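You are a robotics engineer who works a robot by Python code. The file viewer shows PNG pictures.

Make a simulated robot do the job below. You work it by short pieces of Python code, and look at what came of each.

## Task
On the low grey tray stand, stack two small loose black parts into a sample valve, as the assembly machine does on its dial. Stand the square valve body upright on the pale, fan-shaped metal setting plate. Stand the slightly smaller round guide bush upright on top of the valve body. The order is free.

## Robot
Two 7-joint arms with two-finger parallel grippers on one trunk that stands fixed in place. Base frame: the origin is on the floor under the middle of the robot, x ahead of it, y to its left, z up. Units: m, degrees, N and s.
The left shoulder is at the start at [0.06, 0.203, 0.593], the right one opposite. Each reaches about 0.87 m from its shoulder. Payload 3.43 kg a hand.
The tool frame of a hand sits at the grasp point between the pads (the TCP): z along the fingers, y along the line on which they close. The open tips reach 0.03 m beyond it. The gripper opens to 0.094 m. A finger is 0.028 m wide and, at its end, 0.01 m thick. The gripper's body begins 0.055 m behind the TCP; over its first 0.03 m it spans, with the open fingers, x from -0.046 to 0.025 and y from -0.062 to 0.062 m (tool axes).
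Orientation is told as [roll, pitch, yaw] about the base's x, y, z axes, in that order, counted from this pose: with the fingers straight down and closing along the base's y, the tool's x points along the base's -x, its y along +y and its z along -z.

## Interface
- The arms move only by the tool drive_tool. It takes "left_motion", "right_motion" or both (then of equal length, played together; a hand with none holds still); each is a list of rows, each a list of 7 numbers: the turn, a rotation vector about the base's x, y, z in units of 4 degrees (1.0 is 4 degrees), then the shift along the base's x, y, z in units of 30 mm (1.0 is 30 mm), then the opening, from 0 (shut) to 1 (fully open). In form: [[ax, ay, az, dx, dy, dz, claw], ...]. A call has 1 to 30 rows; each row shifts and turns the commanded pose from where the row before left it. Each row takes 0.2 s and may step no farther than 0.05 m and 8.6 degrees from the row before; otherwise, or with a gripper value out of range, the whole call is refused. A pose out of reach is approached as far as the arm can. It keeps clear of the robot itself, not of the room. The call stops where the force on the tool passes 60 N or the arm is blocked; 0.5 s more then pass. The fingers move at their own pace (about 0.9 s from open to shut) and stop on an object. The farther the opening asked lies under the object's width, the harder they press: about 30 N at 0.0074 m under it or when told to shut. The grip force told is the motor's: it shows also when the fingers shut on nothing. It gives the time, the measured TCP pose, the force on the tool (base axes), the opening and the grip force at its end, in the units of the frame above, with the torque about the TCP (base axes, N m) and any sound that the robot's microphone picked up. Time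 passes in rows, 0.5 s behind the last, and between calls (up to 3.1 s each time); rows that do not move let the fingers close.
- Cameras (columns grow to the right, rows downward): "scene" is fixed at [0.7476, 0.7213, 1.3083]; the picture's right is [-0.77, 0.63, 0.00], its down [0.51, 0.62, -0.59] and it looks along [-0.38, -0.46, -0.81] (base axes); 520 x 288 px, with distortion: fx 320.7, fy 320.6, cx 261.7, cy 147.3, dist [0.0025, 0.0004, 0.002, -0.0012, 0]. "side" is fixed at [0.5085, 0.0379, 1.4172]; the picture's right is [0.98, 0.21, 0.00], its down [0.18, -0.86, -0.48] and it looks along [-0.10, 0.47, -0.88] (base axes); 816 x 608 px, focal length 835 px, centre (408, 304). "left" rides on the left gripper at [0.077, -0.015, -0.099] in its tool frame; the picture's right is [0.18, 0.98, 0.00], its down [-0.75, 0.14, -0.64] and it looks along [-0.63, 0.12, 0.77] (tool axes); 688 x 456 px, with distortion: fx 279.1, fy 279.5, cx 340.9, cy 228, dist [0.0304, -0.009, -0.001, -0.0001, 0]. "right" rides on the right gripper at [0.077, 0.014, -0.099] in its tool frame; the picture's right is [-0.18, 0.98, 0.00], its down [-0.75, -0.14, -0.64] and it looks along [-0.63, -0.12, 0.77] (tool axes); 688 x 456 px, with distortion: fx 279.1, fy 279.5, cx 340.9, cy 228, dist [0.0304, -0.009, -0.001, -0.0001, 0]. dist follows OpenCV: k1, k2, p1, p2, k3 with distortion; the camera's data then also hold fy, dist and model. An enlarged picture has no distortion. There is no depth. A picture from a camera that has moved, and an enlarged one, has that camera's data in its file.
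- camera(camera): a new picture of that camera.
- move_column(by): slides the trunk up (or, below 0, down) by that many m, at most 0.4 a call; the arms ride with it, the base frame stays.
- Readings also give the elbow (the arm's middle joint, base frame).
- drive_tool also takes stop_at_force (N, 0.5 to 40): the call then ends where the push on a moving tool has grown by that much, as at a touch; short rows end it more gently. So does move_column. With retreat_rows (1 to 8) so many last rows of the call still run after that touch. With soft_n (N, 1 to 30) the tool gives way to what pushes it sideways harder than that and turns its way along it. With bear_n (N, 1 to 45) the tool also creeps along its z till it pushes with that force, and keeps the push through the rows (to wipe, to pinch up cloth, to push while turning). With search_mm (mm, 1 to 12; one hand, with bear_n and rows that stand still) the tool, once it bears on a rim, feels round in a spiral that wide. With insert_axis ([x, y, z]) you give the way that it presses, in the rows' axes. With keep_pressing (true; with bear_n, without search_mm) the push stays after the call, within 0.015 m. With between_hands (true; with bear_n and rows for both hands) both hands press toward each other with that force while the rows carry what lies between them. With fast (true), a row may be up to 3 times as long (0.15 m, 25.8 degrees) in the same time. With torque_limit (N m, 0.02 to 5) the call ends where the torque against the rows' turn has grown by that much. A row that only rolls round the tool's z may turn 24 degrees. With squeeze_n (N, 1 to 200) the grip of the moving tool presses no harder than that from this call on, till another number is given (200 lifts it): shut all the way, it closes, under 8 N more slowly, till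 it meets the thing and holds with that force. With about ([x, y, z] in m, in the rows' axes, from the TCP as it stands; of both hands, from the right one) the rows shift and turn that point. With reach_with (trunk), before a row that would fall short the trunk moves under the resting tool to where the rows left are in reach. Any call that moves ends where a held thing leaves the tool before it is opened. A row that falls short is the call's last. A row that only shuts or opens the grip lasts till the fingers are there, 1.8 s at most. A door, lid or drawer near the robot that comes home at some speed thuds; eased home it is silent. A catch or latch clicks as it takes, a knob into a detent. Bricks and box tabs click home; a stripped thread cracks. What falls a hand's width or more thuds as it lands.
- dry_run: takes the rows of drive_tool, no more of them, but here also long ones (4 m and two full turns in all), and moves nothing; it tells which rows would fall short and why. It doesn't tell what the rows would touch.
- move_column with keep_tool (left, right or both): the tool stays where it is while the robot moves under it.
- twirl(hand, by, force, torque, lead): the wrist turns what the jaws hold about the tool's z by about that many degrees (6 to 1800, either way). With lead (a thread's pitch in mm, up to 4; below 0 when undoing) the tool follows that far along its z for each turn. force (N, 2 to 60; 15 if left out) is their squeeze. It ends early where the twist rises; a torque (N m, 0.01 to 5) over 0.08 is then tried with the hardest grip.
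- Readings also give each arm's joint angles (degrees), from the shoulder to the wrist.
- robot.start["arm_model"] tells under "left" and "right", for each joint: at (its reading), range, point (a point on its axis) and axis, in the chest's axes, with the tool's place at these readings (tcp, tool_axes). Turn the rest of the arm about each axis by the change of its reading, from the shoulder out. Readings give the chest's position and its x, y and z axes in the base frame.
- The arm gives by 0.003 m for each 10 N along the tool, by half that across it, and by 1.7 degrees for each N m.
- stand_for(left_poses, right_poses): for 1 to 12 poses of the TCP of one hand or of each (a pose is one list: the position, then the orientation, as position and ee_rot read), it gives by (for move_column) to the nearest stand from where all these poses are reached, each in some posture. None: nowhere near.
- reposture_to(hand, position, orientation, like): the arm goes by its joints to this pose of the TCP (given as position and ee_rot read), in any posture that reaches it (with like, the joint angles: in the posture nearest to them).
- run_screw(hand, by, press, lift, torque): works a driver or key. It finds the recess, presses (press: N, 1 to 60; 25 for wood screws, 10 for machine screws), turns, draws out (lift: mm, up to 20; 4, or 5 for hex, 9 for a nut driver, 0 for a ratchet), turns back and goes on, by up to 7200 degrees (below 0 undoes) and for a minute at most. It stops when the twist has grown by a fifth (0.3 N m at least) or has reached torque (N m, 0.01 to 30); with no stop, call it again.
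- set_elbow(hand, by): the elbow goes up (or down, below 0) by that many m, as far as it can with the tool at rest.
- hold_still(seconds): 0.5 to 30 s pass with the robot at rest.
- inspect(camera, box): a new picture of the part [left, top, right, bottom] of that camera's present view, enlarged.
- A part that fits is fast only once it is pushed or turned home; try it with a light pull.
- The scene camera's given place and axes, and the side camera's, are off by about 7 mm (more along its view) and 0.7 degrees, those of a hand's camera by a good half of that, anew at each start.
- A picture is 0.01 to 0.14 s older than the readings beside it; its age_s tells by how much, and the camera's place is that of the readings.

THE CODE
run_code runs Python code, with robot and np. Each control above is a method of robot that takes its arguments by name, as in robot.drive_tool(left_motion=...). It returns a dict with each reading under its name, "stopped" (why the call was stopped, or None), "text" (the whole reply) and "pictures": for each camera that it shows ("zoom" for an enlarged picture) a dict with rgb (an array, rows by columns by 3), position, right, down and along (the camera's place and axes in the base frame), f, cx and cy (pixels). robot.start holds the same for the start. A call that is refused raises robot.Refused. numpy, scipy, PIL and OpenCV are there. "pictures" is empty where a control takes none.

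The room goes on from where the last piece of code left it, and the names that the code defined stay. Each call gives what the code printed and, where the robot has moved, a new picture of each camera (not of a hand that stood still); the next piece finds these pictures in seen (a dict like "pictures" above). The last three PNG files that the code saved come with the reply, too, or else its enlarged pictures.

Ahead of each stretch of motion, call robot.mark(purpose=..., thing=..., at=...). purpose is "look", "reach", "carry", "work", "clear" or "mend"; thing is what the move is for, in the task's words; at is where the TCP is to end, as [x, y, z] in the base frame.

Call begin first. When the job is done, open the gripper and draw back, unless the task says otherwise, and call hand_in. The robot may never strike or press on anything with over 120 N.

Request:
begin()

```text
The code runs in /workdir/runs/start0.
clock: 0.0
left_position: [0.3577, 0.4199, 0.8271]
left_ee_rot: [-0.2, 0.0, -0.1]
left_contact_force: [-0.2, 0.0, 0.2]
left_ft_torque: [0.0, -0.05, 0.01]
left_gripper_width: 0.0941
left_grasp_force: 0.2
left_joint angles: [11.5, -3.4, 1.5, 73.0, -20.4, 105.7, -16.3]
left_elbow: [0.0768, 0.3229, 0.9159]
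right_position: [0.379, 0.0436, 0.7741]
right_ee_rot: [-0.1, 0.1, 0.0]
right_contact_force: [1.1, 0.3, -0.2]
right_ft_torque: [-0.01, -0.01, -0.01]
right_gripper_width: 0.0939
right_grasp_force: 0.0
right_joint angles: [-48.7, 22.4, 0.1, 78.2, -13.2, 94.6, 49.5]
right_elbow: [0.1679, -0.1933, 0.9201]
trunk travel left (down, up): [-0.148, 0.102]
chest position: [0.0012, 0.0006, 0.5913]
chest axes: [[1.0, 0.0004, -0.0017], [-0.0004, 1.0, -0.0012], [0.0017, 0.0012, 1.0]]
at 0 s; pictures: scene, right, left, side
```

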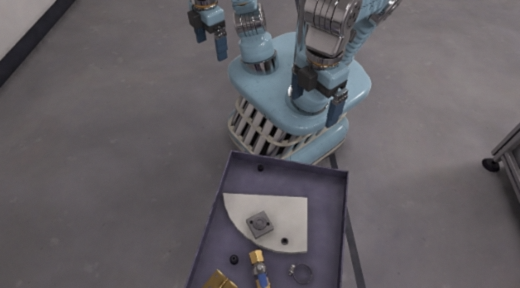

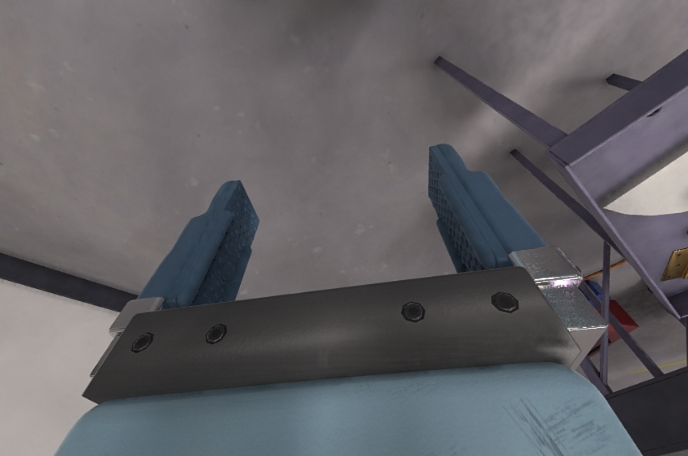

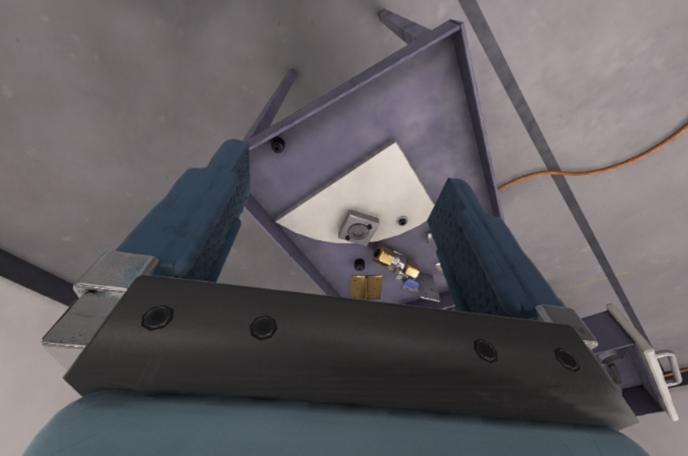

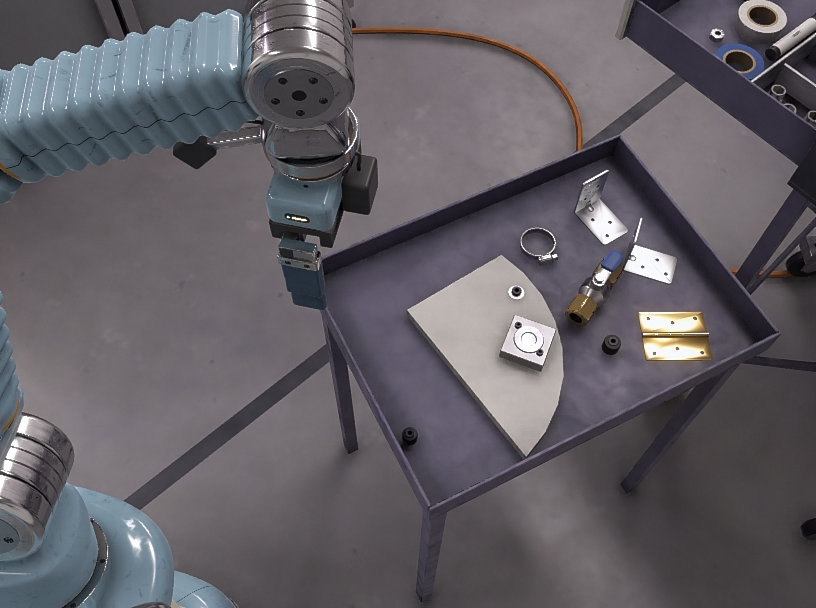

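```python
from PIL import Image
print(robot.start.keys())
P=robot.start['pictures']
for k,v in P.items(): print(k,{a:b for a,b in v.items() if a!='rgb'}, v['rgb'].shape)
Z={}
for n,b in dict(a=[380,410,440,460],b=[585,320,640,370],c=[480,270,580,385]).items():
    r=robot.inspect(camera='side',box=b)
    Z[n]=r['pictures']['zoom']
    print({a:b for a,b in Z[n].items() if a!='rgb'},Z[n]['rgb'].shape)
```

```text
dict_keys(['stopped', 'text', 'clock', 'left_position', 'left_ee_rot', 'left_contact_force', 'left_ft_torque', 'left_gripper_width', 'left_grasp_force', 'left_joint angles', 'left_elbow', 'right_position', 'right_ee_rot', 'right_contact_force', 'right_ft_torque', 'right_gripper_width', 'right_grasp_force', 'right_joint angles', 'right_elbow', 'trunk travel left (down, up)', 'chest position', 'chest axes', 'pictures', 'arm_model'])
scene {'position': array([0.7476, 0.7213, 1.3083]), 'right': array([-0.7738,  0.6334,  0.    ]), 'down': array([ 0.5099,  0.6229, -0.5933]), 'along': array([-0.3758, -0.4591, -0.805 ]), 'f': 320.7, 'cx': 261.7, 'cy': 147.3, 'fy': 320.6, 'dist': array([ 0.0025,  0.0004,  0.002 , -0.0012,  0.    ]), 'model': 'radial', 'age_s': 0.088} (288, 520, 3)
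right {'position': array([0.3021, 0.0584, 0.8751]), 'right': array([ 1.825e-01,  9.833e-01, -4.000e-04]), 'down': array([ 0.7542, -0.1397,  0.6416]), 'along': array([ 0.6308, -0.1173, -0.7671]), 'f': 279.1, 'cx': 340.9, 'cy': 228.0, 'fy': 279.5, 'dist': array([ 0.0304, -0.009 , -0.001 , -0.0001,  0.    ]), 'model': 'radial', 'age_s': 0.039} (456, 688, 3)
left {'position': array([0.2797, 0.4052, 0.9257]), 'right': array([-0.1863,  0.9825, -0.0015]), 'down': array([0.7539, 0.144 , 0.6411]), 'along': array([ 0.63  ,  0.1183, -0.7675]), 'f': 279.1, 'cx': 340.9, 'cy': 228.0, 'fy': 279.5, 'dist': array([ 0.0304, -0.009 , -0.001 , -0.0001,  0.    ]), 'model': 'radial', 'age_s': 0.051} (456, 688, 3)
side {'position': array([0.5085, 0.0379, 1.4172]), 'right': array([0.9781, 0.2082, 0.    ]), 'down': array([ 0.1822, -0.8559, -0.484 ]), 'along': array([-0.1008,  0.4734, -0.8751]), 'f': 835.2, 'cx': 408.0, 'cy': 304.0, 'age_s': 0.077} (608, 816, 3)
{'position': array([0.5085, 0.0379, 1.4172]), 'right': array([0.9781, 0.2082, 0.    ]), 'down': array([ 0.1822, -0.8559, -0.484 ]), 'along': array([-0.1008,  0.4734, -0.8751]), 'f': 10156.4, 'cx': 383.7, 'cy': -1289.0, 'age_s': 0.077} (608, 816, 3)
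{'position': array([0.5085, 0.0379, 1.4172]), 'right': array([0.9781, 0.2082, 0.    ]), 'down': array([ 0.1822, -0.8559, -0.484 ]), 'along': array([-0.1008,  0.4734, -0.8751]), 'f': 10156.4, 'cx': -2078.7, 'cy': -194.6, 'age_s': 0.077} (608, 816, 3)
{'position': array([0.5085, 0.0379, 1.4172]), 'right': array([0.9781, 0.2082, 0.    ]), 'down': array([ 0.1822, -0.8559, -0.484 ]), 'along': array([-0.1008,  0.4734, -0.8751]), 'f': 4415.8, 'cx': -237.0, 'cy': 179.8, 'age_s': 0.077} (608, 816, 3)
at 0 s; pictures: 002_zoom.png, 003_zoom.png, 004_zoom.png
```

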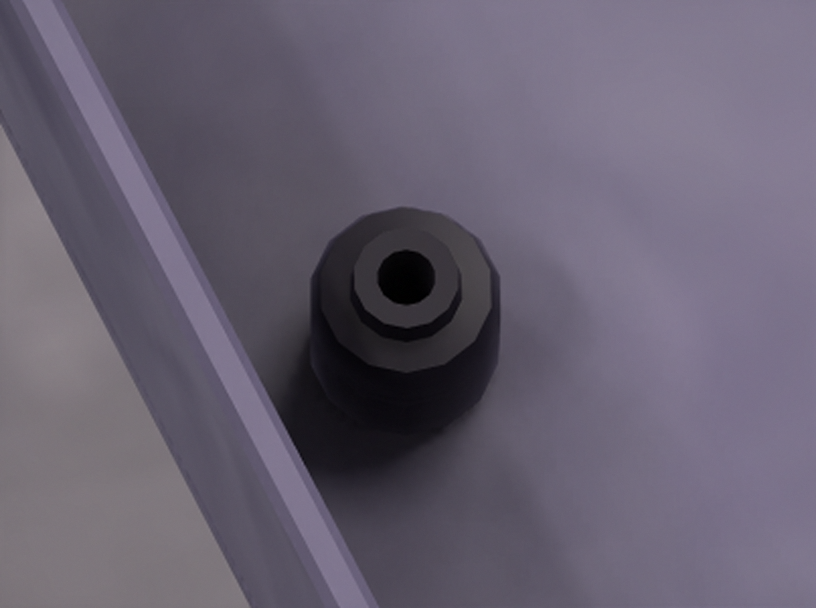

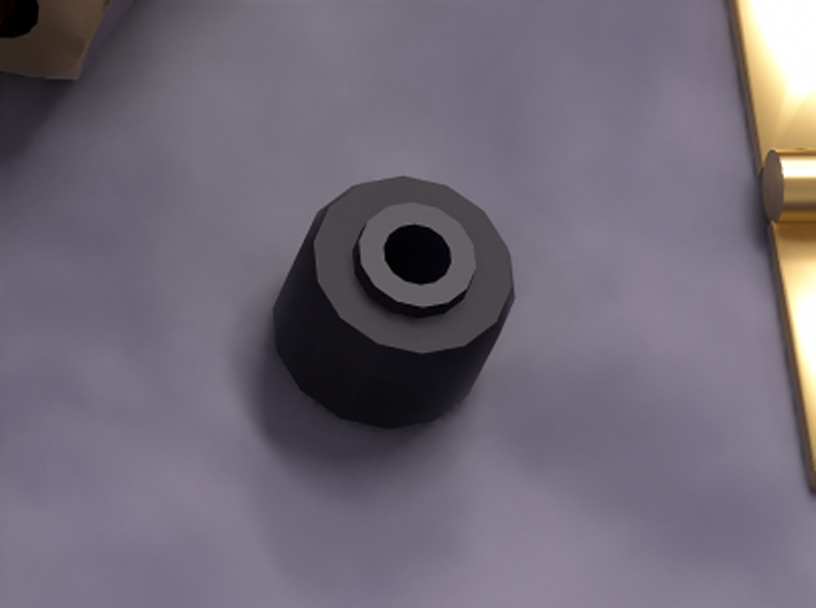

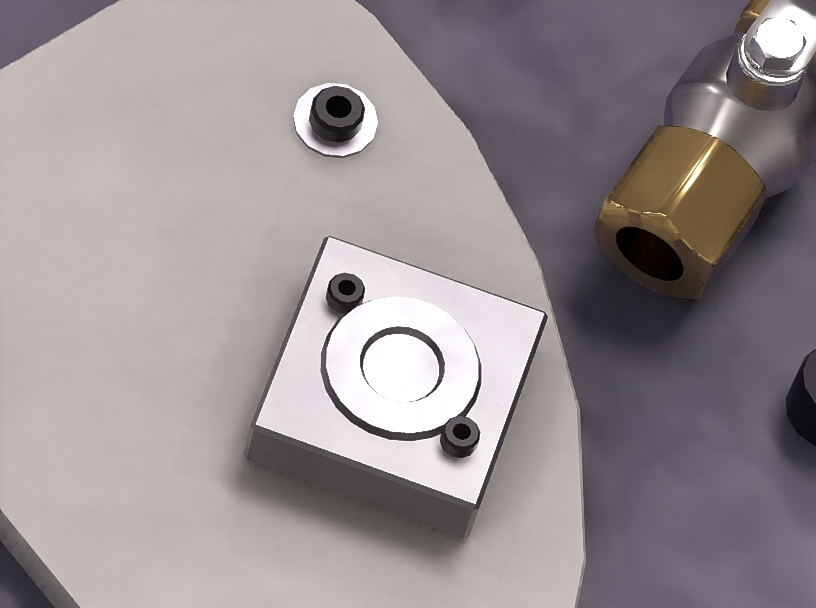

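```python
for n,(c,b) in dict(d=('left',[230,110,470,310]),e=('scene',[180,140,360,288]),f=('side',[310,120,790,520])).items():
    r=robot.inspect(camera=c,box=b)
    Z[n]=r['pictures']['zoom']
    print({a:b for a,b in Z[n].items() if a!='rgb'},Z[n]['rgb'].shape)
print(robot.start['arm_model'])
```

```text
{'position': array([0.2797, 0.4052, 0.9257]), 'right': array([-0.1863,  0.9825, -0.0015]), 'down': array([0.7539, 0.144 , 0.6411]), 'along': array([ 0.63  ,  0.1183, -0.7675]), 'f': 635.0, 'cx': 323.5, 'cy': 266.3, 'age_s': 0.051} (452, 688, 3)
{'position': array([0.7476, 0.7213, 1.3083]), 'right': array([-0.7738,  0.6334,  0.    ]), 'down': array([ 0.5099,  0.6229, -0.5933]), 'along': array([-0.3758, -0.4591, -0.805 ]), 'f': 627.1, 'cx': 243.5, 'cy': 14.3, 'age_s': 0.088} (289, 520, 3)
{'position': array([0.5085, 0.0379, 1.4172]), 'right': array([0.9781, 0.2082, 0.    ]), 'down': array([ 0.1822, -0.8559, -0.484 ]), 'along': array([-0.1008,  0.4734, -0.8751]), 'f': 1269.6, 'cx': 195.8, 'cy': 279.7, 'age_s': 0.077} (608, 816, 3)
{'left': {'at': [11.48, -3.37, 1.54, 73.04, -20.44, 105.69, -16.31], 'range': [[-129.0, 129.0], [-84.0, 118.0], [-147.0, 147.0], [2.0, 147.0], [-164.0, 164.0], [-115.0, 115.0], [-172.0, 172.0]], 'point': [[0.0593, 0.1468, -0.1507], [0.059, 0.2021, 0.0014], [0.0529, 0.2361, 0.0984], [0.0746, 0.3221, 0.3247], [0.1556, 0.3591, 0.3852], [0.3545, 0.4173, 0.444], [0.3547, 0.4174, 0.374]], 'axis': [[-0.0016, 0.3418, 0.9398], [-0.1985, 0.921, -0.3353], [0.0592, -0.3302, -0.9421], [-0.1721, 0.9262, -0.3354], [-0.9233, -0.2704, -0.2729], [-0.2812, 0.9596, 0.0005], [-0.0023, -0.0012, 1.0]], 'slides': [False, False, False, False, False, False, False], 'tcp': [0.355, 0.4176, 0.239], 'tool_axes': [[-1.0, -0.0004, -0.0023], [-0.0004, 1.0, 0.0012], [0.0023,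 0.0012, -1.0]]}, 'right': {'at': [-48.69, 22.36, 0.11, 78.22, -13.15, 94.62, 49.46], 'range': [[-129.0, 129.0], [-84.0, 118.0], [-147.0, 147.0], [2.0, 147.0], [-164.0, 164.0], [-115.0, 115.0], [-172.0, 172.0]], 'point': [[0.0593, -0.1478, -0.1511], [0.059, -0.2035, 0.0009], [0.0847, -0.2087, 0.1005], [0.1669, -0.192, 0.3286], [0.2369, -0.1228, 0.3724], [0.3764, 0.0404, 0.3903], [0.3765, 0.0405, 0.3203]], 'axis': [[0.0016, 0.344, -0.939], [-0.7515, 0.6199, 0.2259], [0.2495, -0.0499, 0.9671], [-0.7527, 0.6183, 0.2261], [0.6474, 0.7576, 0.0832], [-0.7603, 0.6496, -0.0007], [0.0022, 0.0015, -1.0]], 'slides': [False, False, False, False, False, False, False], 'tcp': [0.3768, 0.0407, 0.1853], 'tool_axes': [[-1.0, -0.0004, -0.0022], [-0.0004, 1.0, 0.0015], [0.0022, 0.0015, -1.0]]}}
at 0 s; pictures: 005_zoom.png, 006_zoom.png, 007_zoom.png
```

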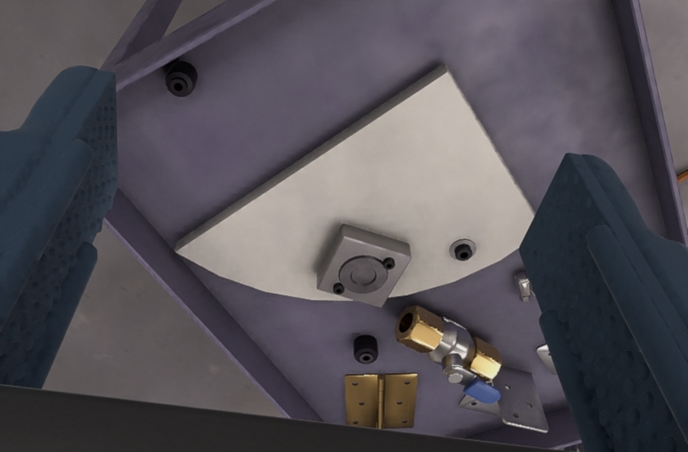

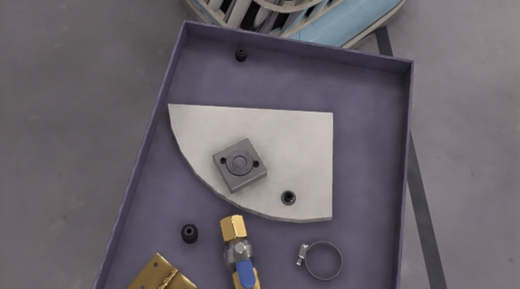

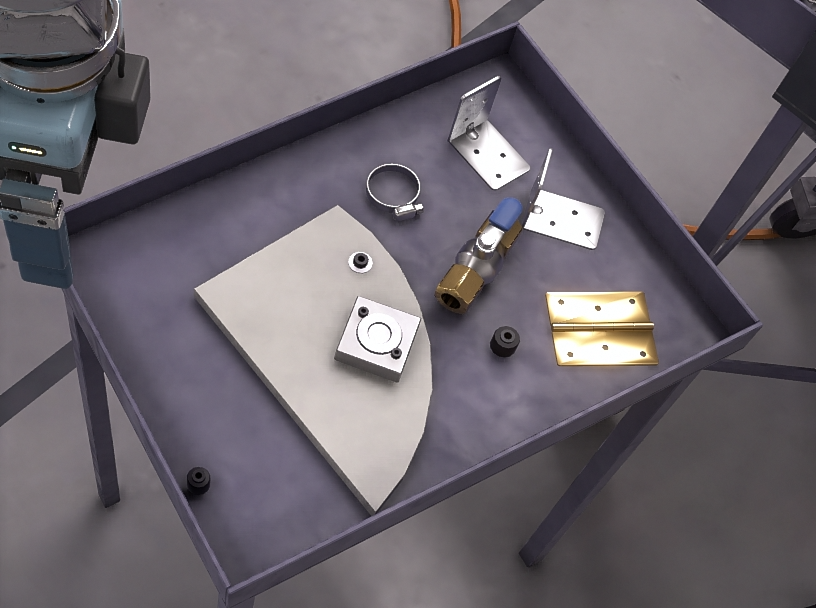

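```python
import cv2
def ray(p,u,v):
    f=p['f']; fy=p.get('fy',f)
    if 'dist' in p and p['dist'] is not None:
        K=np.array([[f,0,p['cx']],[0,fy,p['cy']],[0,0,1]])
        x,y=cv2.undistortPoints(np.array([[[u,v]]],float),K,np.array(p['dist'],float))[0,0]
    else:
        x,y=(u-p['cx'])/f,(v-p['cy'])/fy
    d=x*np.array(p['right'])+y*np.array(p['down'])+np.array(p['along'])
    return np.array(p['position'],float),d/np.linalg.norm(d)
def atz(p,u,v,z):
    o,d=ray(p,u,v); return o+d*(z-o[2])/d[2]
def tri(rs):
    A=np.zeros((3,3));b=np.zeros(3)
    for o,d in rs:
        M=np.eye(3)-np.outer(d,d);A+=M;b+=M@o
    x=np.linalg.solve(A,b)
    return x,[round(float(np.linalg.norm(np.cross(x-o,d))),4) for o,d in rs]
def proj(p,X):
    X=np.asarray(X,float)-p['position']
    x,y,z=X@p['right'],X@p['down'],X@p['along']
    x,y=x/z,y/z
    if p.get('dist') is not None:
        k1,k2,p1,p2,k3=p['dist'];r2=x*x+y*y;s=1+k1*r2+k2*r2*r2
        x,y=x*s+2*p1*x*y+p2*(r2+2*x*x),y*s+p1*(r2+2*y*y)+2*p2*x*y
    return np.array([p['f']*x+p['cx'],p.get('fy',p['f'])*y+p['cy']])
np.set_printoptions(precision=4,suppress=True)
for n,(c,b) in dict(la=('left',[258,130,298,160]),lb=('left',[340,250,380,280]),lc=('left',[330,200,415,255])).items():
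    r=robot.inspect(camera=c,box=b)
    Z[n]=r['pictures']['zoom']
```

```text
at 0 s; pictures: 008_zoom.png, 009_zoom.png, 010_zoom.png
```

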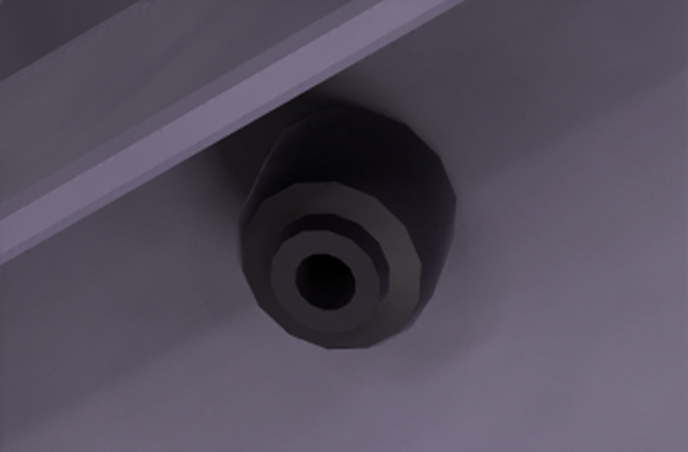

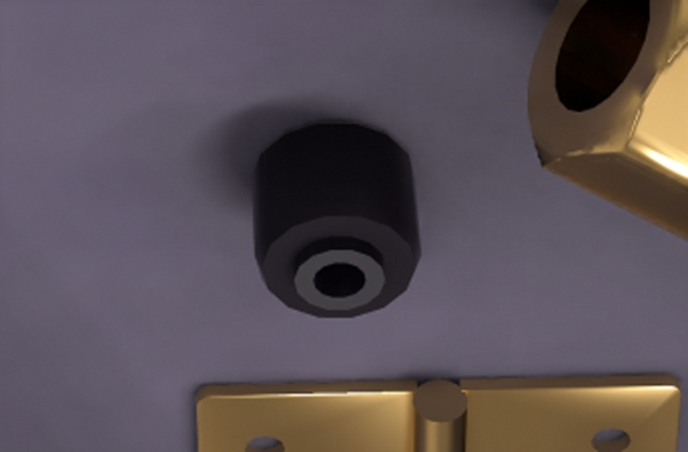

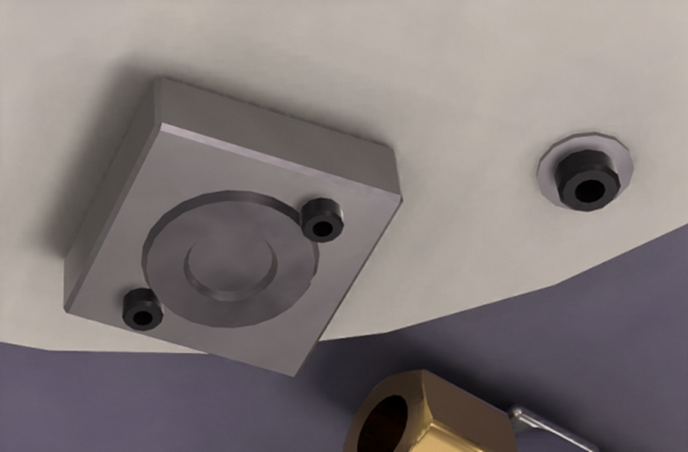

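```python
pts=dict(
Atop=[('a',406,277),('la',325,281)],
Btop=[('b',417,254),('lb',339.5,280)],
nest=[('c',402.5,364),('lc',230,262)],
scr1=[('c',346.5,287),('lc',323,227)],
scr2=[('c',462,431.5),('lc',142.5,317)],
scr3=[('c',338.5,106),('lc',590,190.5)],
nc1=[('c',257,427),('lc',162,129)],
nc2=[('c',328,238),('lc',400,199)],
nc3=[('c',545,314),('lc',295,375)],
nc4=[('c',476,503),('lc',67,311)],
nb1=[('c',246,457),('lc',160,76)],
pl1=[('f',195,289),('d',447,70)],
pl2=[('f',373,511),('d',176,250)],
tc1=[('f',228,592),('d',92,94)],
)
for k,v in pts.items():
    print(k,*tri([ray(Z[n],u,w) for n,u,w in v]))
```

```text
Atop [0.4486 0.3467 0.5698] [0.0048, 0.0048]
Btop [0.6493 0.5032 0.5769] [0.0082, 0.0082]
nest [0.5558 0.4796 0.5868] [0.0072, 0.0072]
scr1 [0.5414 0.4941 0.5897] [0.0075, 0.0075]
scr2 [0.5701 0.4649 0.5902] [0.0074, 0.0074]
scr3 [0.5331 0.5462 0.5766] [0.008, 0.008]
nc1 [0.5287 0.4604 0.5832] [0.0074, 0.0074]
nc2 [0.5359 0.5081 0.5845] [0.0077, 0.0077]
nc3 [0.5836 0.499  0.5858] [0.0079, 0.0079]
nc4 [0.5755 0.4511 0.5856] [0.007, 0.007]
nb1 [0.5278 0.4604 0.5676] [0.0071, 0.0071]
pl1 [0.4131 0.5001 0.5591] [0.006, 0.006]
pl2 [0.5726 0.3488 0.5688] [0.0063, 0.0063]
tc1 [0.4847 0.2828 0.5257] [0.006, 0.006]
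at 0 s; pictures: none, as the robot has not moved
```

```python
for n,(c,b) in dict(sg=('side',[255,215,355,320]),sc1=('scene',[215,185,320,275]),sc2=('scene',[280,60,360,135])).items():
    r=robot.inspect(camera=c,box=b)
    Z[n]=r['pictures']['zoom']
```

```text
at 0 s; pictures: 011_zoom.png, 012_zoom.png, 013_zoom.png
```

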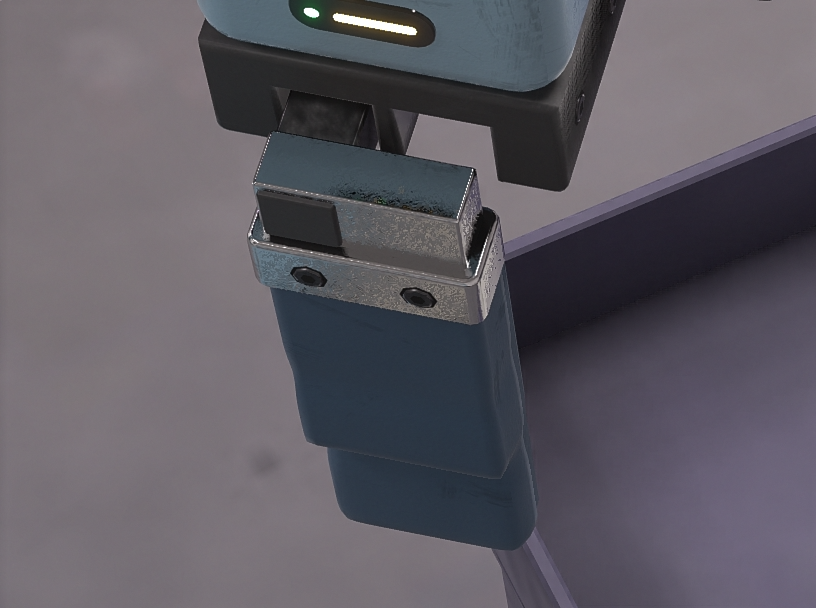

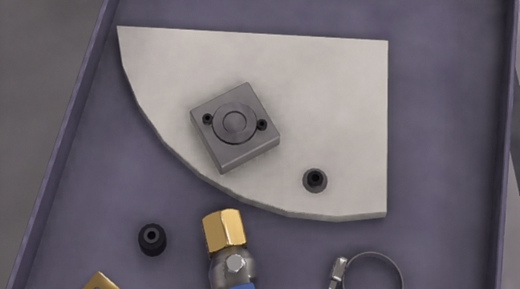

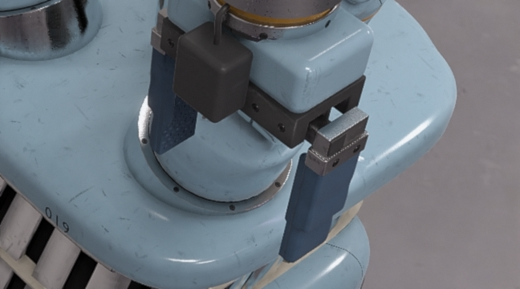

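```python
for n,(c,b) in dict(sc3=('scene',[222,145,282,180]),ra=('right',[540,80,688,230]),sc4=('scene',[175,10,245,70])).items():
    r=robot.inspect(camera=c,box=b)
    Z[n]=r['pictures']['zoom']
```

```text
at 0 s; pictures: 014_zoom.png, 015_zoom.png, 016_zoom.png
```

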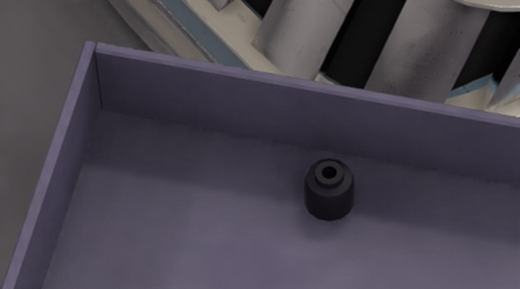

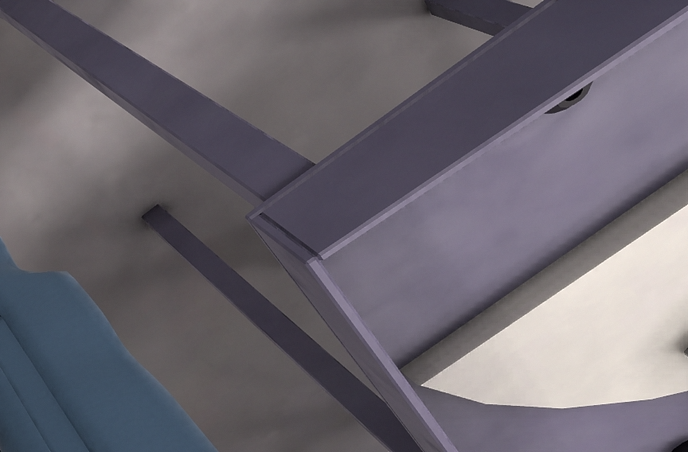

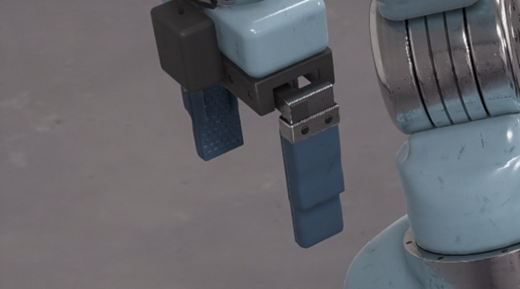

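```python
for n,(c,b) in dict(lf1=('left',[180,120,290,220]),lf2=('left',[400,160,510,260]),lt=('left',[270,0,500,110])).items():
    r=robot.inspect(camera=c,box=b)
    Z[n]=r['pictures']['zoom']
```

```text
at 0 s; pictures: 017_zoom.png, 018_zoom.png, 019_zoom.png
```

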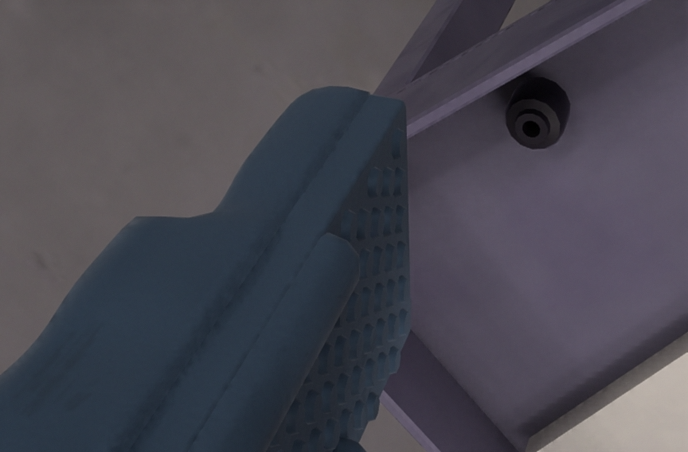

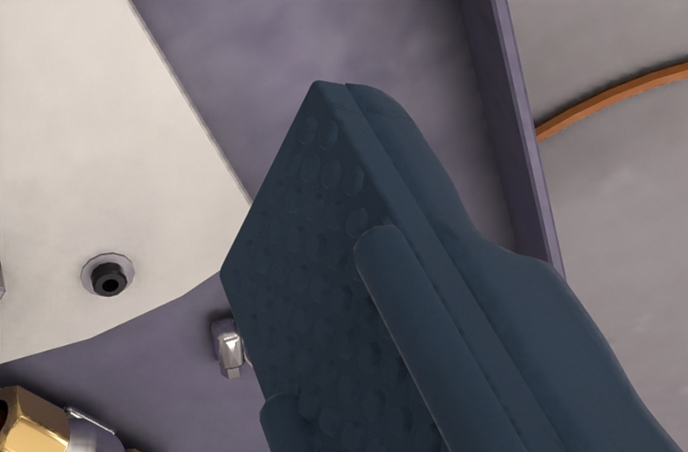

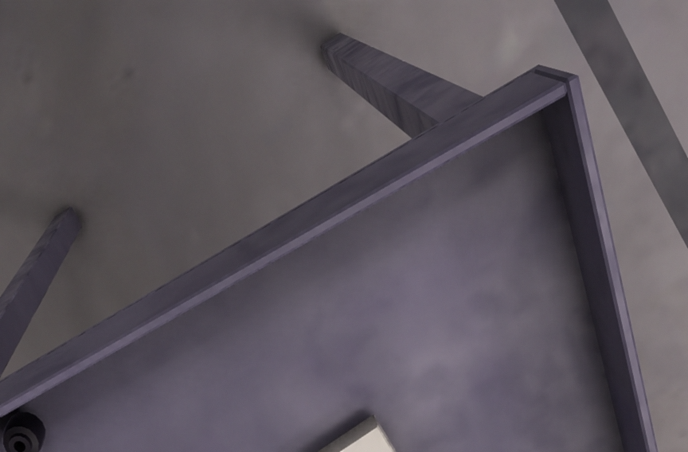

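```python
from scipy.optimize import least_squares
from scipy.spatial.transform import Rotation as Rot
camof=dict(a='side',b='side',c='side',f='side',sg='side',d='left',la='left',lb='left',lc='left',lf1='left',lf2='left',lt='left',e='scene',sc1='scene',sc2='scene',sc3='scene',sc4='scene',ra='right')
obs=dict(
Atop=[('a',406,277),('la',325,281),('sc3',329,172.5)],
Btop=[('b',417,254),('lb',339.5,280),('sc1',151.5,235.5)],
nest=[('c',402.5,364),('lc',230,262),('sc1',234,122.5)],
scr1=[('c',346.5,287),('lc',323,227),('sc1',262,124)],
scr2=[('c',462,431.5),('lc',142.5,317),('sc1',207,118.5)],
scr3=[('c',338.5,106),('lc',590,190.5),('sc1',315,177.5)],
pl1=[('f',195,289),('lt',378,425),('sc1',387.5,41)],
pl2=[('f',373,511),('sc1',117,26),('ra',421,385),('d',176,250)],
pl3=[('f',338,206),('sc1',386,212)],
tc1=[('f',228,592),('sc3',90,44),('ra',318,259)],
tc2=[('lt',574,84),('e',411,62)],
)
def corr(p,c):
    q=dict(p); R0=np.array([p['right'],p['down'],p['along']]).T
    R=R0@Rot.from_rotvec(c[3:]).as_matrix()
    q['position']=np.array(p['position'])+R0@c[:3]; q['right'],q['down'],q['along']=R.T
    return q
L0=np.array(robot.start['left_position']);R0_=np.array(robot.start['right_position'])
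for nm,n,X in [('Lf-',"sg",L0+[0,-.055,-.029]),('Lf+','sc2',L0+[0,.055,-.029]),('Rf+','sc4',R0_+[0,.055,-.029]),('Rf-','sc4',R0_+[0,-.047,-.03]),
   ('l1a','lf1',L0+[-.014,-.047,-.03]),('l1b','lf1',L0+[.014,-.047,-.03]),('l2a','lf2',L0+[-.014,.047,-.03]),('l2b','lf2',L0+[.014,.047,-.03])]:
    print(nm,proj(Z[n],X),Z[n]['f'])
```

```text
Lf- [464.7815 463.0074] 4836.4
Lf+ [303.1731 245.0532] 1232.1
Rf+ [316.1609 236.5877] 1538.9
Rf- [218.5777 153.7278] 1538.9
l1a [413.2846 122.6878] 1270.7
l1b [417.0646 340.3282] 1270.7
l2a [253.2789  87.7516] 1268.6
l2b [167.3141 274.6891] 1268.6
at 0 s; pictures: none, as the robot has not moved
```

```python
def toolR(rpy):
    return Rot.from_euler('xyz',rpy,degrees=True).as_matrix()@np.diag([-1,1,-1.])
RL=toolR(robot.start['left_ee_rot']);RR=toolR(robot.start['right_ee_rot'])
known=[('sg',L0+RL@[0,-.055,.029],432,537,.0015),('sc2',L0+RL@[0,.055,.029],307,253,.002),('sc4',R0_+RR@[0,.055,.029],322,240,.002),('sc4',R0_+RR@[0,-.047,.03],225,152,.002),
('lf1',L0+RL@[.013,-.047,.03],406,100,.001),('lf1',L0+RL@[-.013,-.047,.03],410,330,.001),('lf2',L0+RL@[.013,.047,.03],316,80,.001),('lf2',L0+RL@[-.013,.047,.03],220,272,.001)]
cams=['side','left','scene','right'];names=list(obs)
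sig=dict(side=(.005,.009),scene=(.005,.009),left=(.003,.005),right=(.003,.005))
def res(x):
    C={c:x[6*i:6*i+6] for i,c in enumerate(cams)};X=dict(zip(names,x[24:].reshape(-1,3)))
    r=[]
    for c in cams: r+=list(C[c][:3]/sig[c][0]*[1,1,.6])+list(C[c][3:]/sig[c][1])
    for k,v in obs.items():
        for n,u,w in v:
            r+=list((proj(corr(Z[n],C[camof[n]]),X[k])-[u,w])/(1.0+Z[n]['f']/5000))
    for n,Xk,u,w,s in known:
        d=np.linalg.norm(Xk-Z[n]['position'])
        r+=list((proj(corr(Z[n],C[camof[n]]),Xk)-[u,w])/(s/d*Z[n]['f']))
    r+=[(X[a][2]-X[b][2])/.0003 for a,b in [('pl1','pl2'),('pl1','pl3'),('tc1','tc2'),('scr1','scr2')]]
    return np.array(r)
x0=np.r_[np.zeros(24),np.concatenate([tri([ray(Z[n],u,w) for n,u,w in v])[0] for v in obs.values()])]
s=least_squares(res,x0,x_scale=.001)
C={c:s.x[6*i:6*i+6] for i,c in enumerate(cams)};X=dict(zip(names,s.x[24:].reshape(-1,3)))
sd=np.sqrt(np.diag(np.linalg.inv(s.jac.T@s.jac)))
print(s.cost,C);
for i,k in enumerate(names):print(k,X[k],sd[24+3*i:27+3*i])
print(np.round(s.fun,1))
```

```text
12.83008954895578 {'side': array([ 0.0017, -0.0074,  0.0027,  0.0026,  0.0044, -0.002 ]), 'left': array([-0.0027, -0.0005,  0.0102, -0.002 , -0.0031,  0.0008]), 'scene': array([-0.0015, -0.0018,  0.0015, -0.    ,  0.0005, -0.0064]), 'right': array([-0.0008, -0.001 ,  0.0017,  0.0014,  0.0029, -0.0042])}
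Atop [0.45   0.3506 0.5815] [0.001  0.0009 0.0019]
Btop [0.6506 0.5049 0.5809] [0.0019 0.0013 0.0023]
nest [0.5569 0.4806 0.5931] [0.0015 0.0011 0.0021]
scr1 [0.5427 0.4948 0.596 ] [0.0014 0.0011 0.002 ]
scr2 [0.571  0.4664 0.596 ] [0.0015 0.0011 0.002 ]
scr3 [0.5351 0.5461 0.5827] [0.0015 0.0013 0.0022]
pl1 [0.4156 0.4975 0.5749] [0.0011 0.0012 0.0022]
pl2 [0.5736 0.3522 0.5749] [0.0015 0.0011 0.0021]
pl3 [0.5103 0.5947 0.5749] [0.0016 0.0016 0.0022]
tc1 [0.4864 0.2705 0.5989] [0.0011 0.0011 0.0019]
tc2 [0.2908 0.5166 0.5989] [0.001  0.0012 0.0019]
[ 0.3 -1.5  0.3  0.3  0.5 -0.2 -0.9 -0.2  2.  -0.4 -0.6  0.2 -0.3 -0.4
  0.2 -0.   0.1 -0.7 -0.3 -0.3  0.3  0.3  0.6 -0.8  0.2 -0.5 -0.2 -0.2
 -0.5  0.2  0.3 -0.5 -0.3 -0.3 -0.  -0.3 -0.5  0.9  0.4  0.5  0.3  0.2
 -0.2  0.3  0.3  0.1 -0.2 -0.  -0.1  0.3  0.1  0.1  0.2 -0.1 -0.1  0.2
  0.1  0.1  0.   0.  -0.6  0.2  0.1  0.1 -0.4  0.5  1.   0.8  0.3  0.
  0.5 -0.5 -0.6  0.1 -0.2 -0.4 -0.3 -0.1  0.1 -0.7  0.6 -0.2 -0.4  0.4
 -0.2  0.   0.9  0.1 -0.4 -1.2 -0.2 -0.8 -0.4 -0.6 -0.6  0.6  0.5  0.7
  0.6 -0.6 -0.9  0.1 -0.3 -0.6  0.   0.1 -0.   0. ]
at 0 s; pictures: none, as the robot has not moved
```

```python
Q={n:corr(Z[n],C[camof[n]]) for n in camof}
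def rad(n,c,pts):
    return [np.linalg.norm(atz(Q[n],u,v,c[2])[:2]-c[:2]) for u,v in pts]
A=X['Atop'];B=X['Btop'];N=X['nest']
print('B boss',rad('b',B,[(359,254),(476,254)]),'hole',rad('b',B,[(384,254),(451,254)]))
print('A boss',rad('a',A,[(353,277),(460,277)]),'hole',rad('a',A,[(377,277),(435,277)]))
print('nest',rad('c',N,[(360,364),(445,364),(325,364),(480,364)]))
def overlay(p,circs,fn,gain=1.0,gamma=.55):
    im=(255*np.clip(gain*p['rgb']/255.,0,1)**gamma).astype(np.uint8).copy()
    for c,r,col in circs:
        for t in np.linspace(0,2*np.pi,90):
            u,v=proj(p,np.array(c)+[r*np.cos(t),r*np.sin(t),0])
            if abs(u)<1e4 and abs(v)<1e4: cv2.circle(im,(int(round(u)),int(round(v))),1,col,-1)
    if fn: Image.fromarray(im).save(fn)
    return im
dz=lambda d:np.array([0,0,d])
cB=[(B,.0057,(255,0,0)),(B-dz(.003),.0098,(0,255,0)),(B-dz(.02),.0102,(0,255,255))]
cA=[(A,.0047,(255,0,0)),(A-dz(.003),.0075,(0,255,0)),(A-dz(.02),.0085,(0,255,255))]
def cat(ims):
    h=max(i.shape[0] for i in ims)
    return np.hstack([np.pad(i,((0,h-i.shape[0]),(0,0),(0,0))) for i in ims])
Image.fromarray(cat([overlay(Q['b'],cB,None),overlay(Q['lb'],cB,None)])).save('oB.png')
Image.fromarray(cat([overlay(Q['a'],cA,None),overlay(Q['la'],cA,None),overlay(Q['sc3'],cA,None)])).save('oA.png')
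w=X['tc2']-X['tc1'];w/=np.linalg.norm(w);nrm=np.array([w[1],-w[0],0])
print(w,np.degrees(np.arctan2(w[1],w[0])),nrm,(A-X['tc1'])@nrm,(A-X['tc1'])@w)
```

```text
B boss [np.float64(0.005500999021461107), np.float64(0.005307786974665024)] hole [np.float64(0.0031936991644616955), np.float64(0.0030004012911149527)]
A boss [np.float64(0.0046831852821481584), np.float64(0.0046137561449494345)] hole [np.float64(0.0025999375308531185), np.float64(0.0024436322565667755)]
nest [np.float64(0.008722883608486366), np.float64(0.009090759413637664), np.float64(0.016046388463107075), np.float64(0.01641664213740871)]
[-0.6221  0.7829  0.    ] 128.47247469191714 [0.7829 0.6221 0.    ] 0.021319153227642367 0.08525169866512794
at 0 s; pictures: oB.png
```

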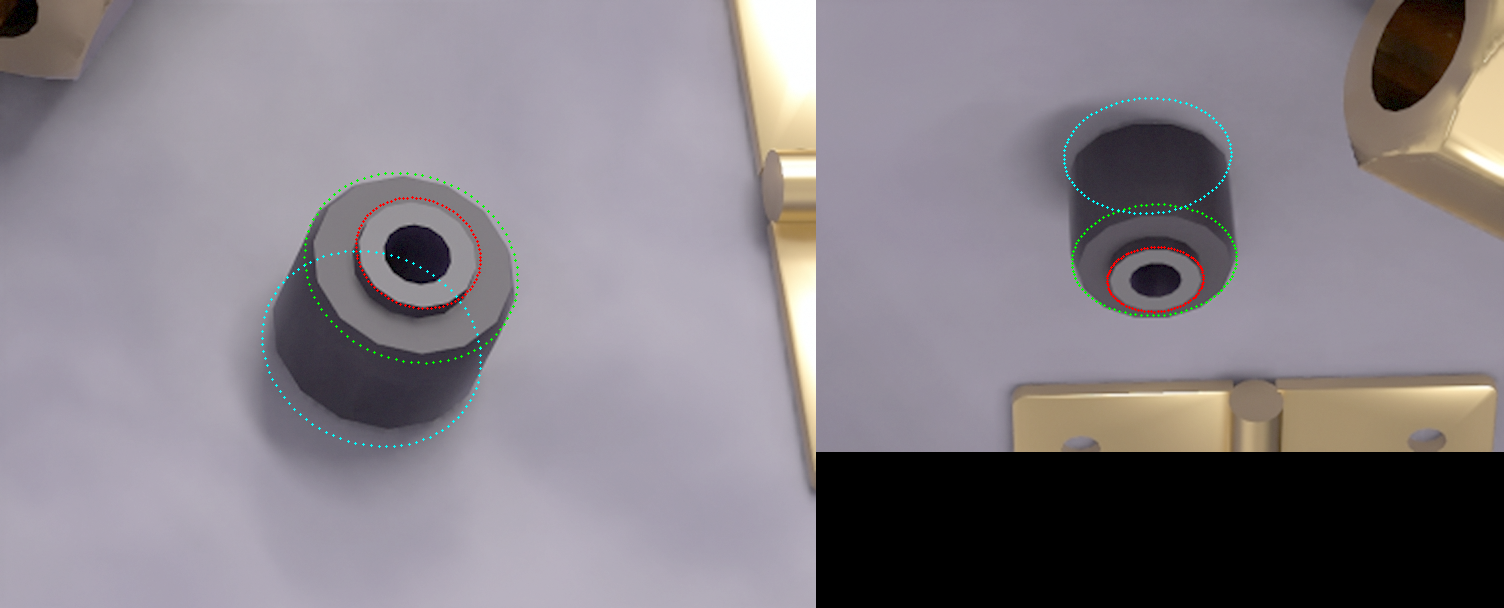

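View /workdir/runs/start0/oA.png

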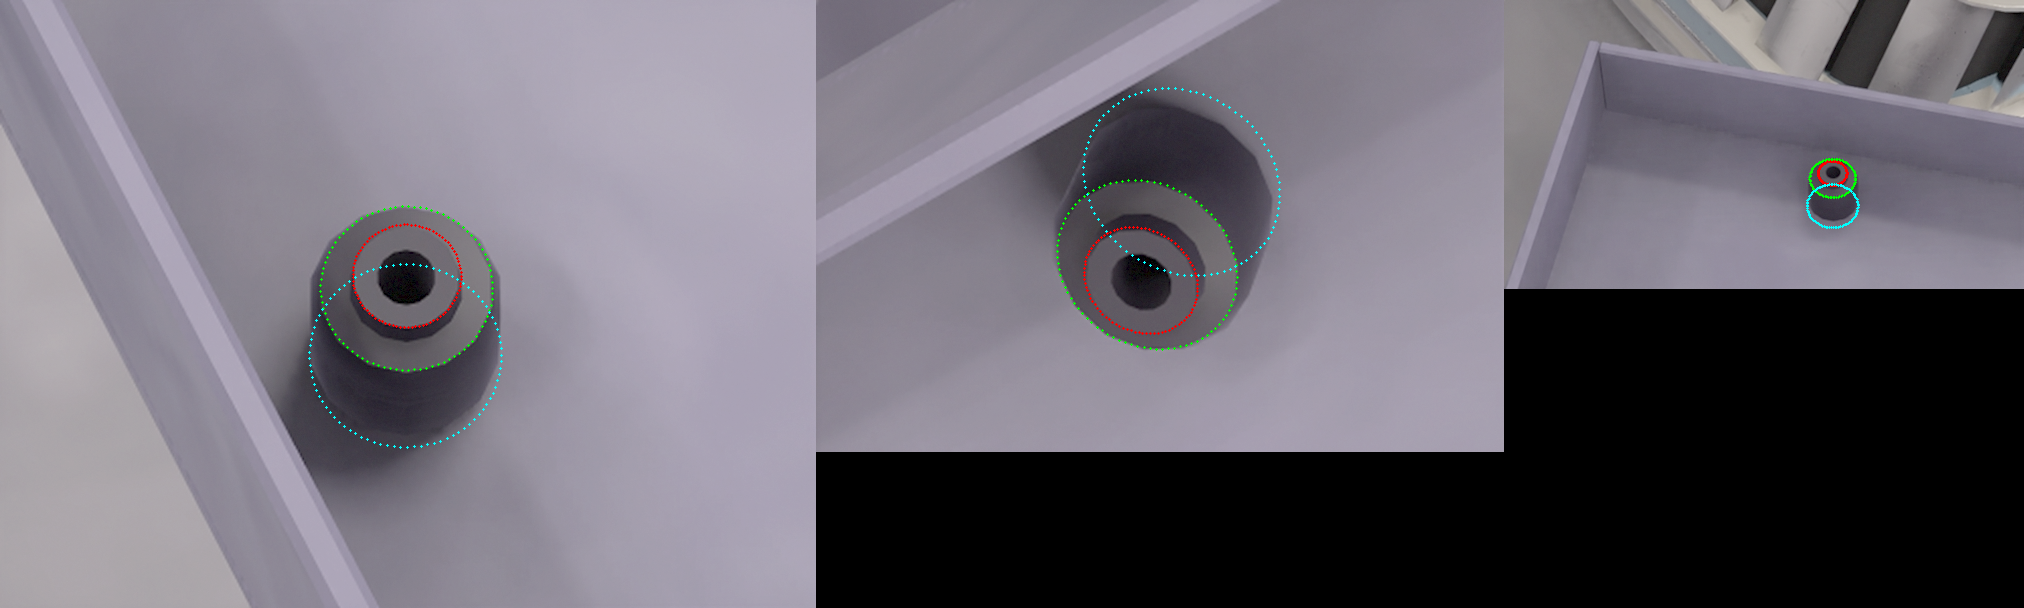

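```python
def topview(p,z,x0,x1,y0,y1,s=3000):
    xs=np.arange(x0,x1,1/s);ys=np.arange(y1,y0,-1/s)
    G=np.stack(list(np.meshgrid(xs,ys))+[np.full((len(ys),len(xs)),z)],-1)-p['position']
    zz=G@p['along'];u=p['f']*(G@p['right'])/zz+p['cx'];v=p['f']*(G@p['down'])/zz+p['cy']
    return cv2.remap(p['rgb'],u.astype('f4'),v.astype('f4'),cv2.INTER_CUBIC),lambda P:(int((P[0]-x0)*s),int((y1-P[1])*s))
im,f=topview(Q['f'],.575,.39,.73,.30,.62,2600)
def fingers(im,f,c,yaw,w,col):
    R=toolR([0,0,yaw])
    for sg in(-1,1):
        pp=[f(c+R@[a,sg*(w/2+b),0]) for a,b in[(-.014,0),(.014,0),(.014,.01),(-.014,.01)]]
        cv2.polylines(im,[np.array(pp)],True,col,1)
fingers(im,f,B,-10,.04,(0,255,0));fingers(im,f,A+.003*nrm,38.5,.04,(0,255,0));fingers(im,f,np.array([.487,.492,0]),10,.04,(255,0,0))
Image.fromarray(im).save('top.png')
for pit in (0,-5,-10,-15,-20):
    R=toolR([0,pit,-10]);p=np.array([B[0],B[1],.574])-R@[0,0,.0235]
    r=robot.stand_for(left_poses=[list(p)+[0,pit,-10],list(p+[0,0,.06])+[0,pit,-10]])
    print(pit,p,r['text'])
```

```text
0 [0.6506 0.5049 0.5975] by: None
-5 [0.6486 0.5052 0.5974] by: None
-10 [0.6466 0.5056 0.5971] by: None
-15 [0.6446 0.5059 0.5967] by: None
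-20 [0.6427 0.5063 0.5961] by: 0.1
at 0 s; pictures: scene, side, top.png
```

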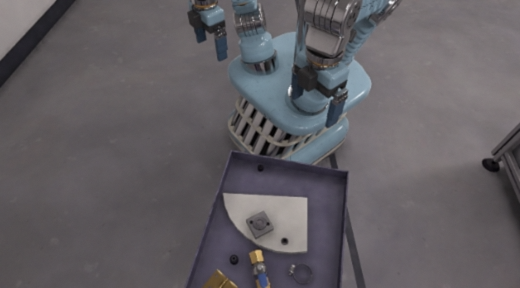

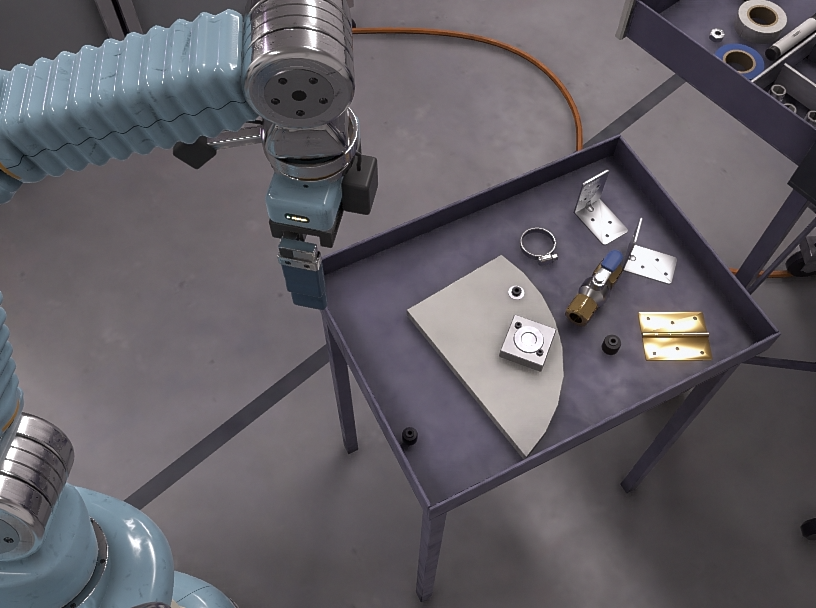

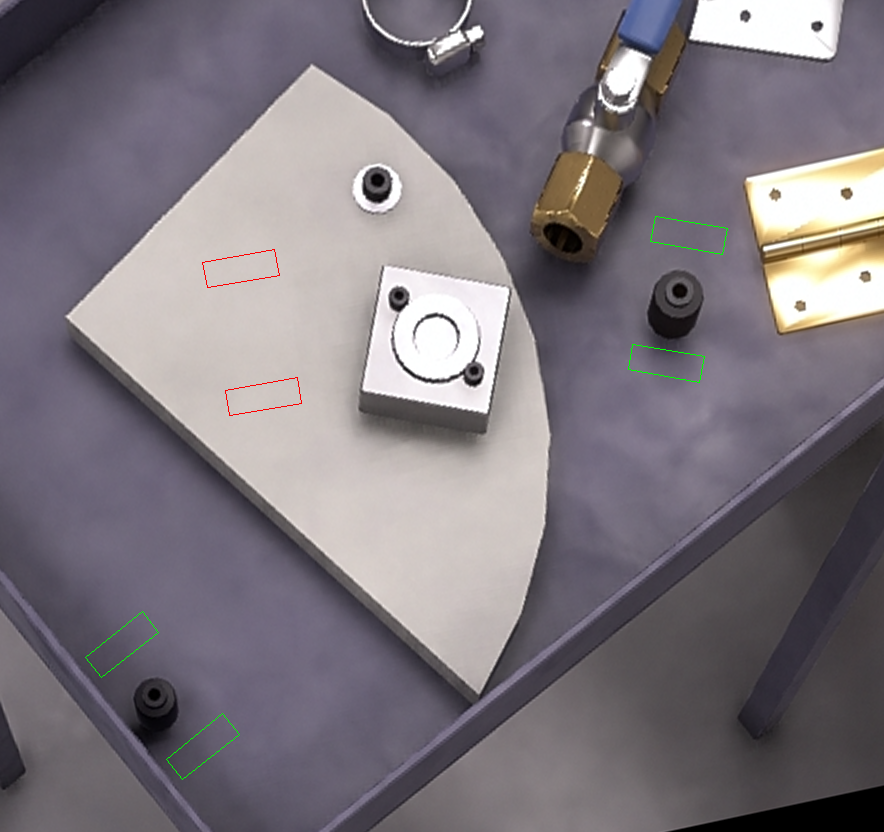

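```python
def row(p0,R0,p1,R1,o):
    return list(np.degrees(Rot.from_matrix(R1@R0.T).as_rotvec())/4)+list((np.array(p1)-p0)/.03)+[o]
for yaw in (15,25):
  for pit in (-10,-15,-20,-25,-30):
    R=toolR([0,pit,yaw]);p=np.array([B[0],B[1],.574])-R@[0,0,.022]
    r=robot.stand_for(left_poses=[list(p)+[0,pit,yaw],list(p-R@[0,0,.05])+[0,pit,yaw]])
    pre=p-R@[0,0,.05]
    d=robot.dry_run(left_motion=[row(L0,RL,pre,R,.5),row(pre,R,p,R,.5)])
    wr=p-R@[0,0,.205]
    print(yaw,pit,p,np.linalg.norm(wr-[.06,.203,.593]),np.linalg.norm(wr-[.06,.203,.693]),r['text'],'|',d['text'])
```

```text
15 -10 [0.6469 0.5039 0.5957] 0.6574340554870141 0.6334897515566831 by: None | every row is in reach
15 -15 [0.6451 0.5034 0.5953] 0.6382017371940317 0.6142055232932673 by: 0.1 | every row is in reach
15 -20 [0.6434 0.5029 0.5947] 0.6188916249491943 0.5951174660926815 by: 0.1 | every row is in reach
15 -25 [0.6416 0.5024 0.5939] 0.5996502647442162 0.5763974899983038 by: 0.1 | every row is in reach
15 -30 [0.64   0.502  0.5931] 0.5806381733674844 0.5582321515639487 by: 0.1 | every row is in reach
25 -10 [0.6472 0.5032 0.5957] 0.656580206233949 0.6326035845863195 by: None | every row is in reach
25 -15 [0.6455 0.5024 0.5953] 0.6368902448266025 0.6128426808258103 by: 0.1 | every row is in reach
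25 -20 [0.6438 0.5017 0.5947] 0.6171037139201954 0.5932579108199216 by: 0.1 | every row is in reach
25 -25 [0.6422 0.5009 0.5939] 0.5973690921902755 0.5740239182932797 by: 0.1 | every row is in reach
25 -30 [0.6407 0.5002 0.5931] 0.5778495515581417 0.5553310282202246 by: 0.1 | every row is in reach
at 0 s; pictures: scene, side
```

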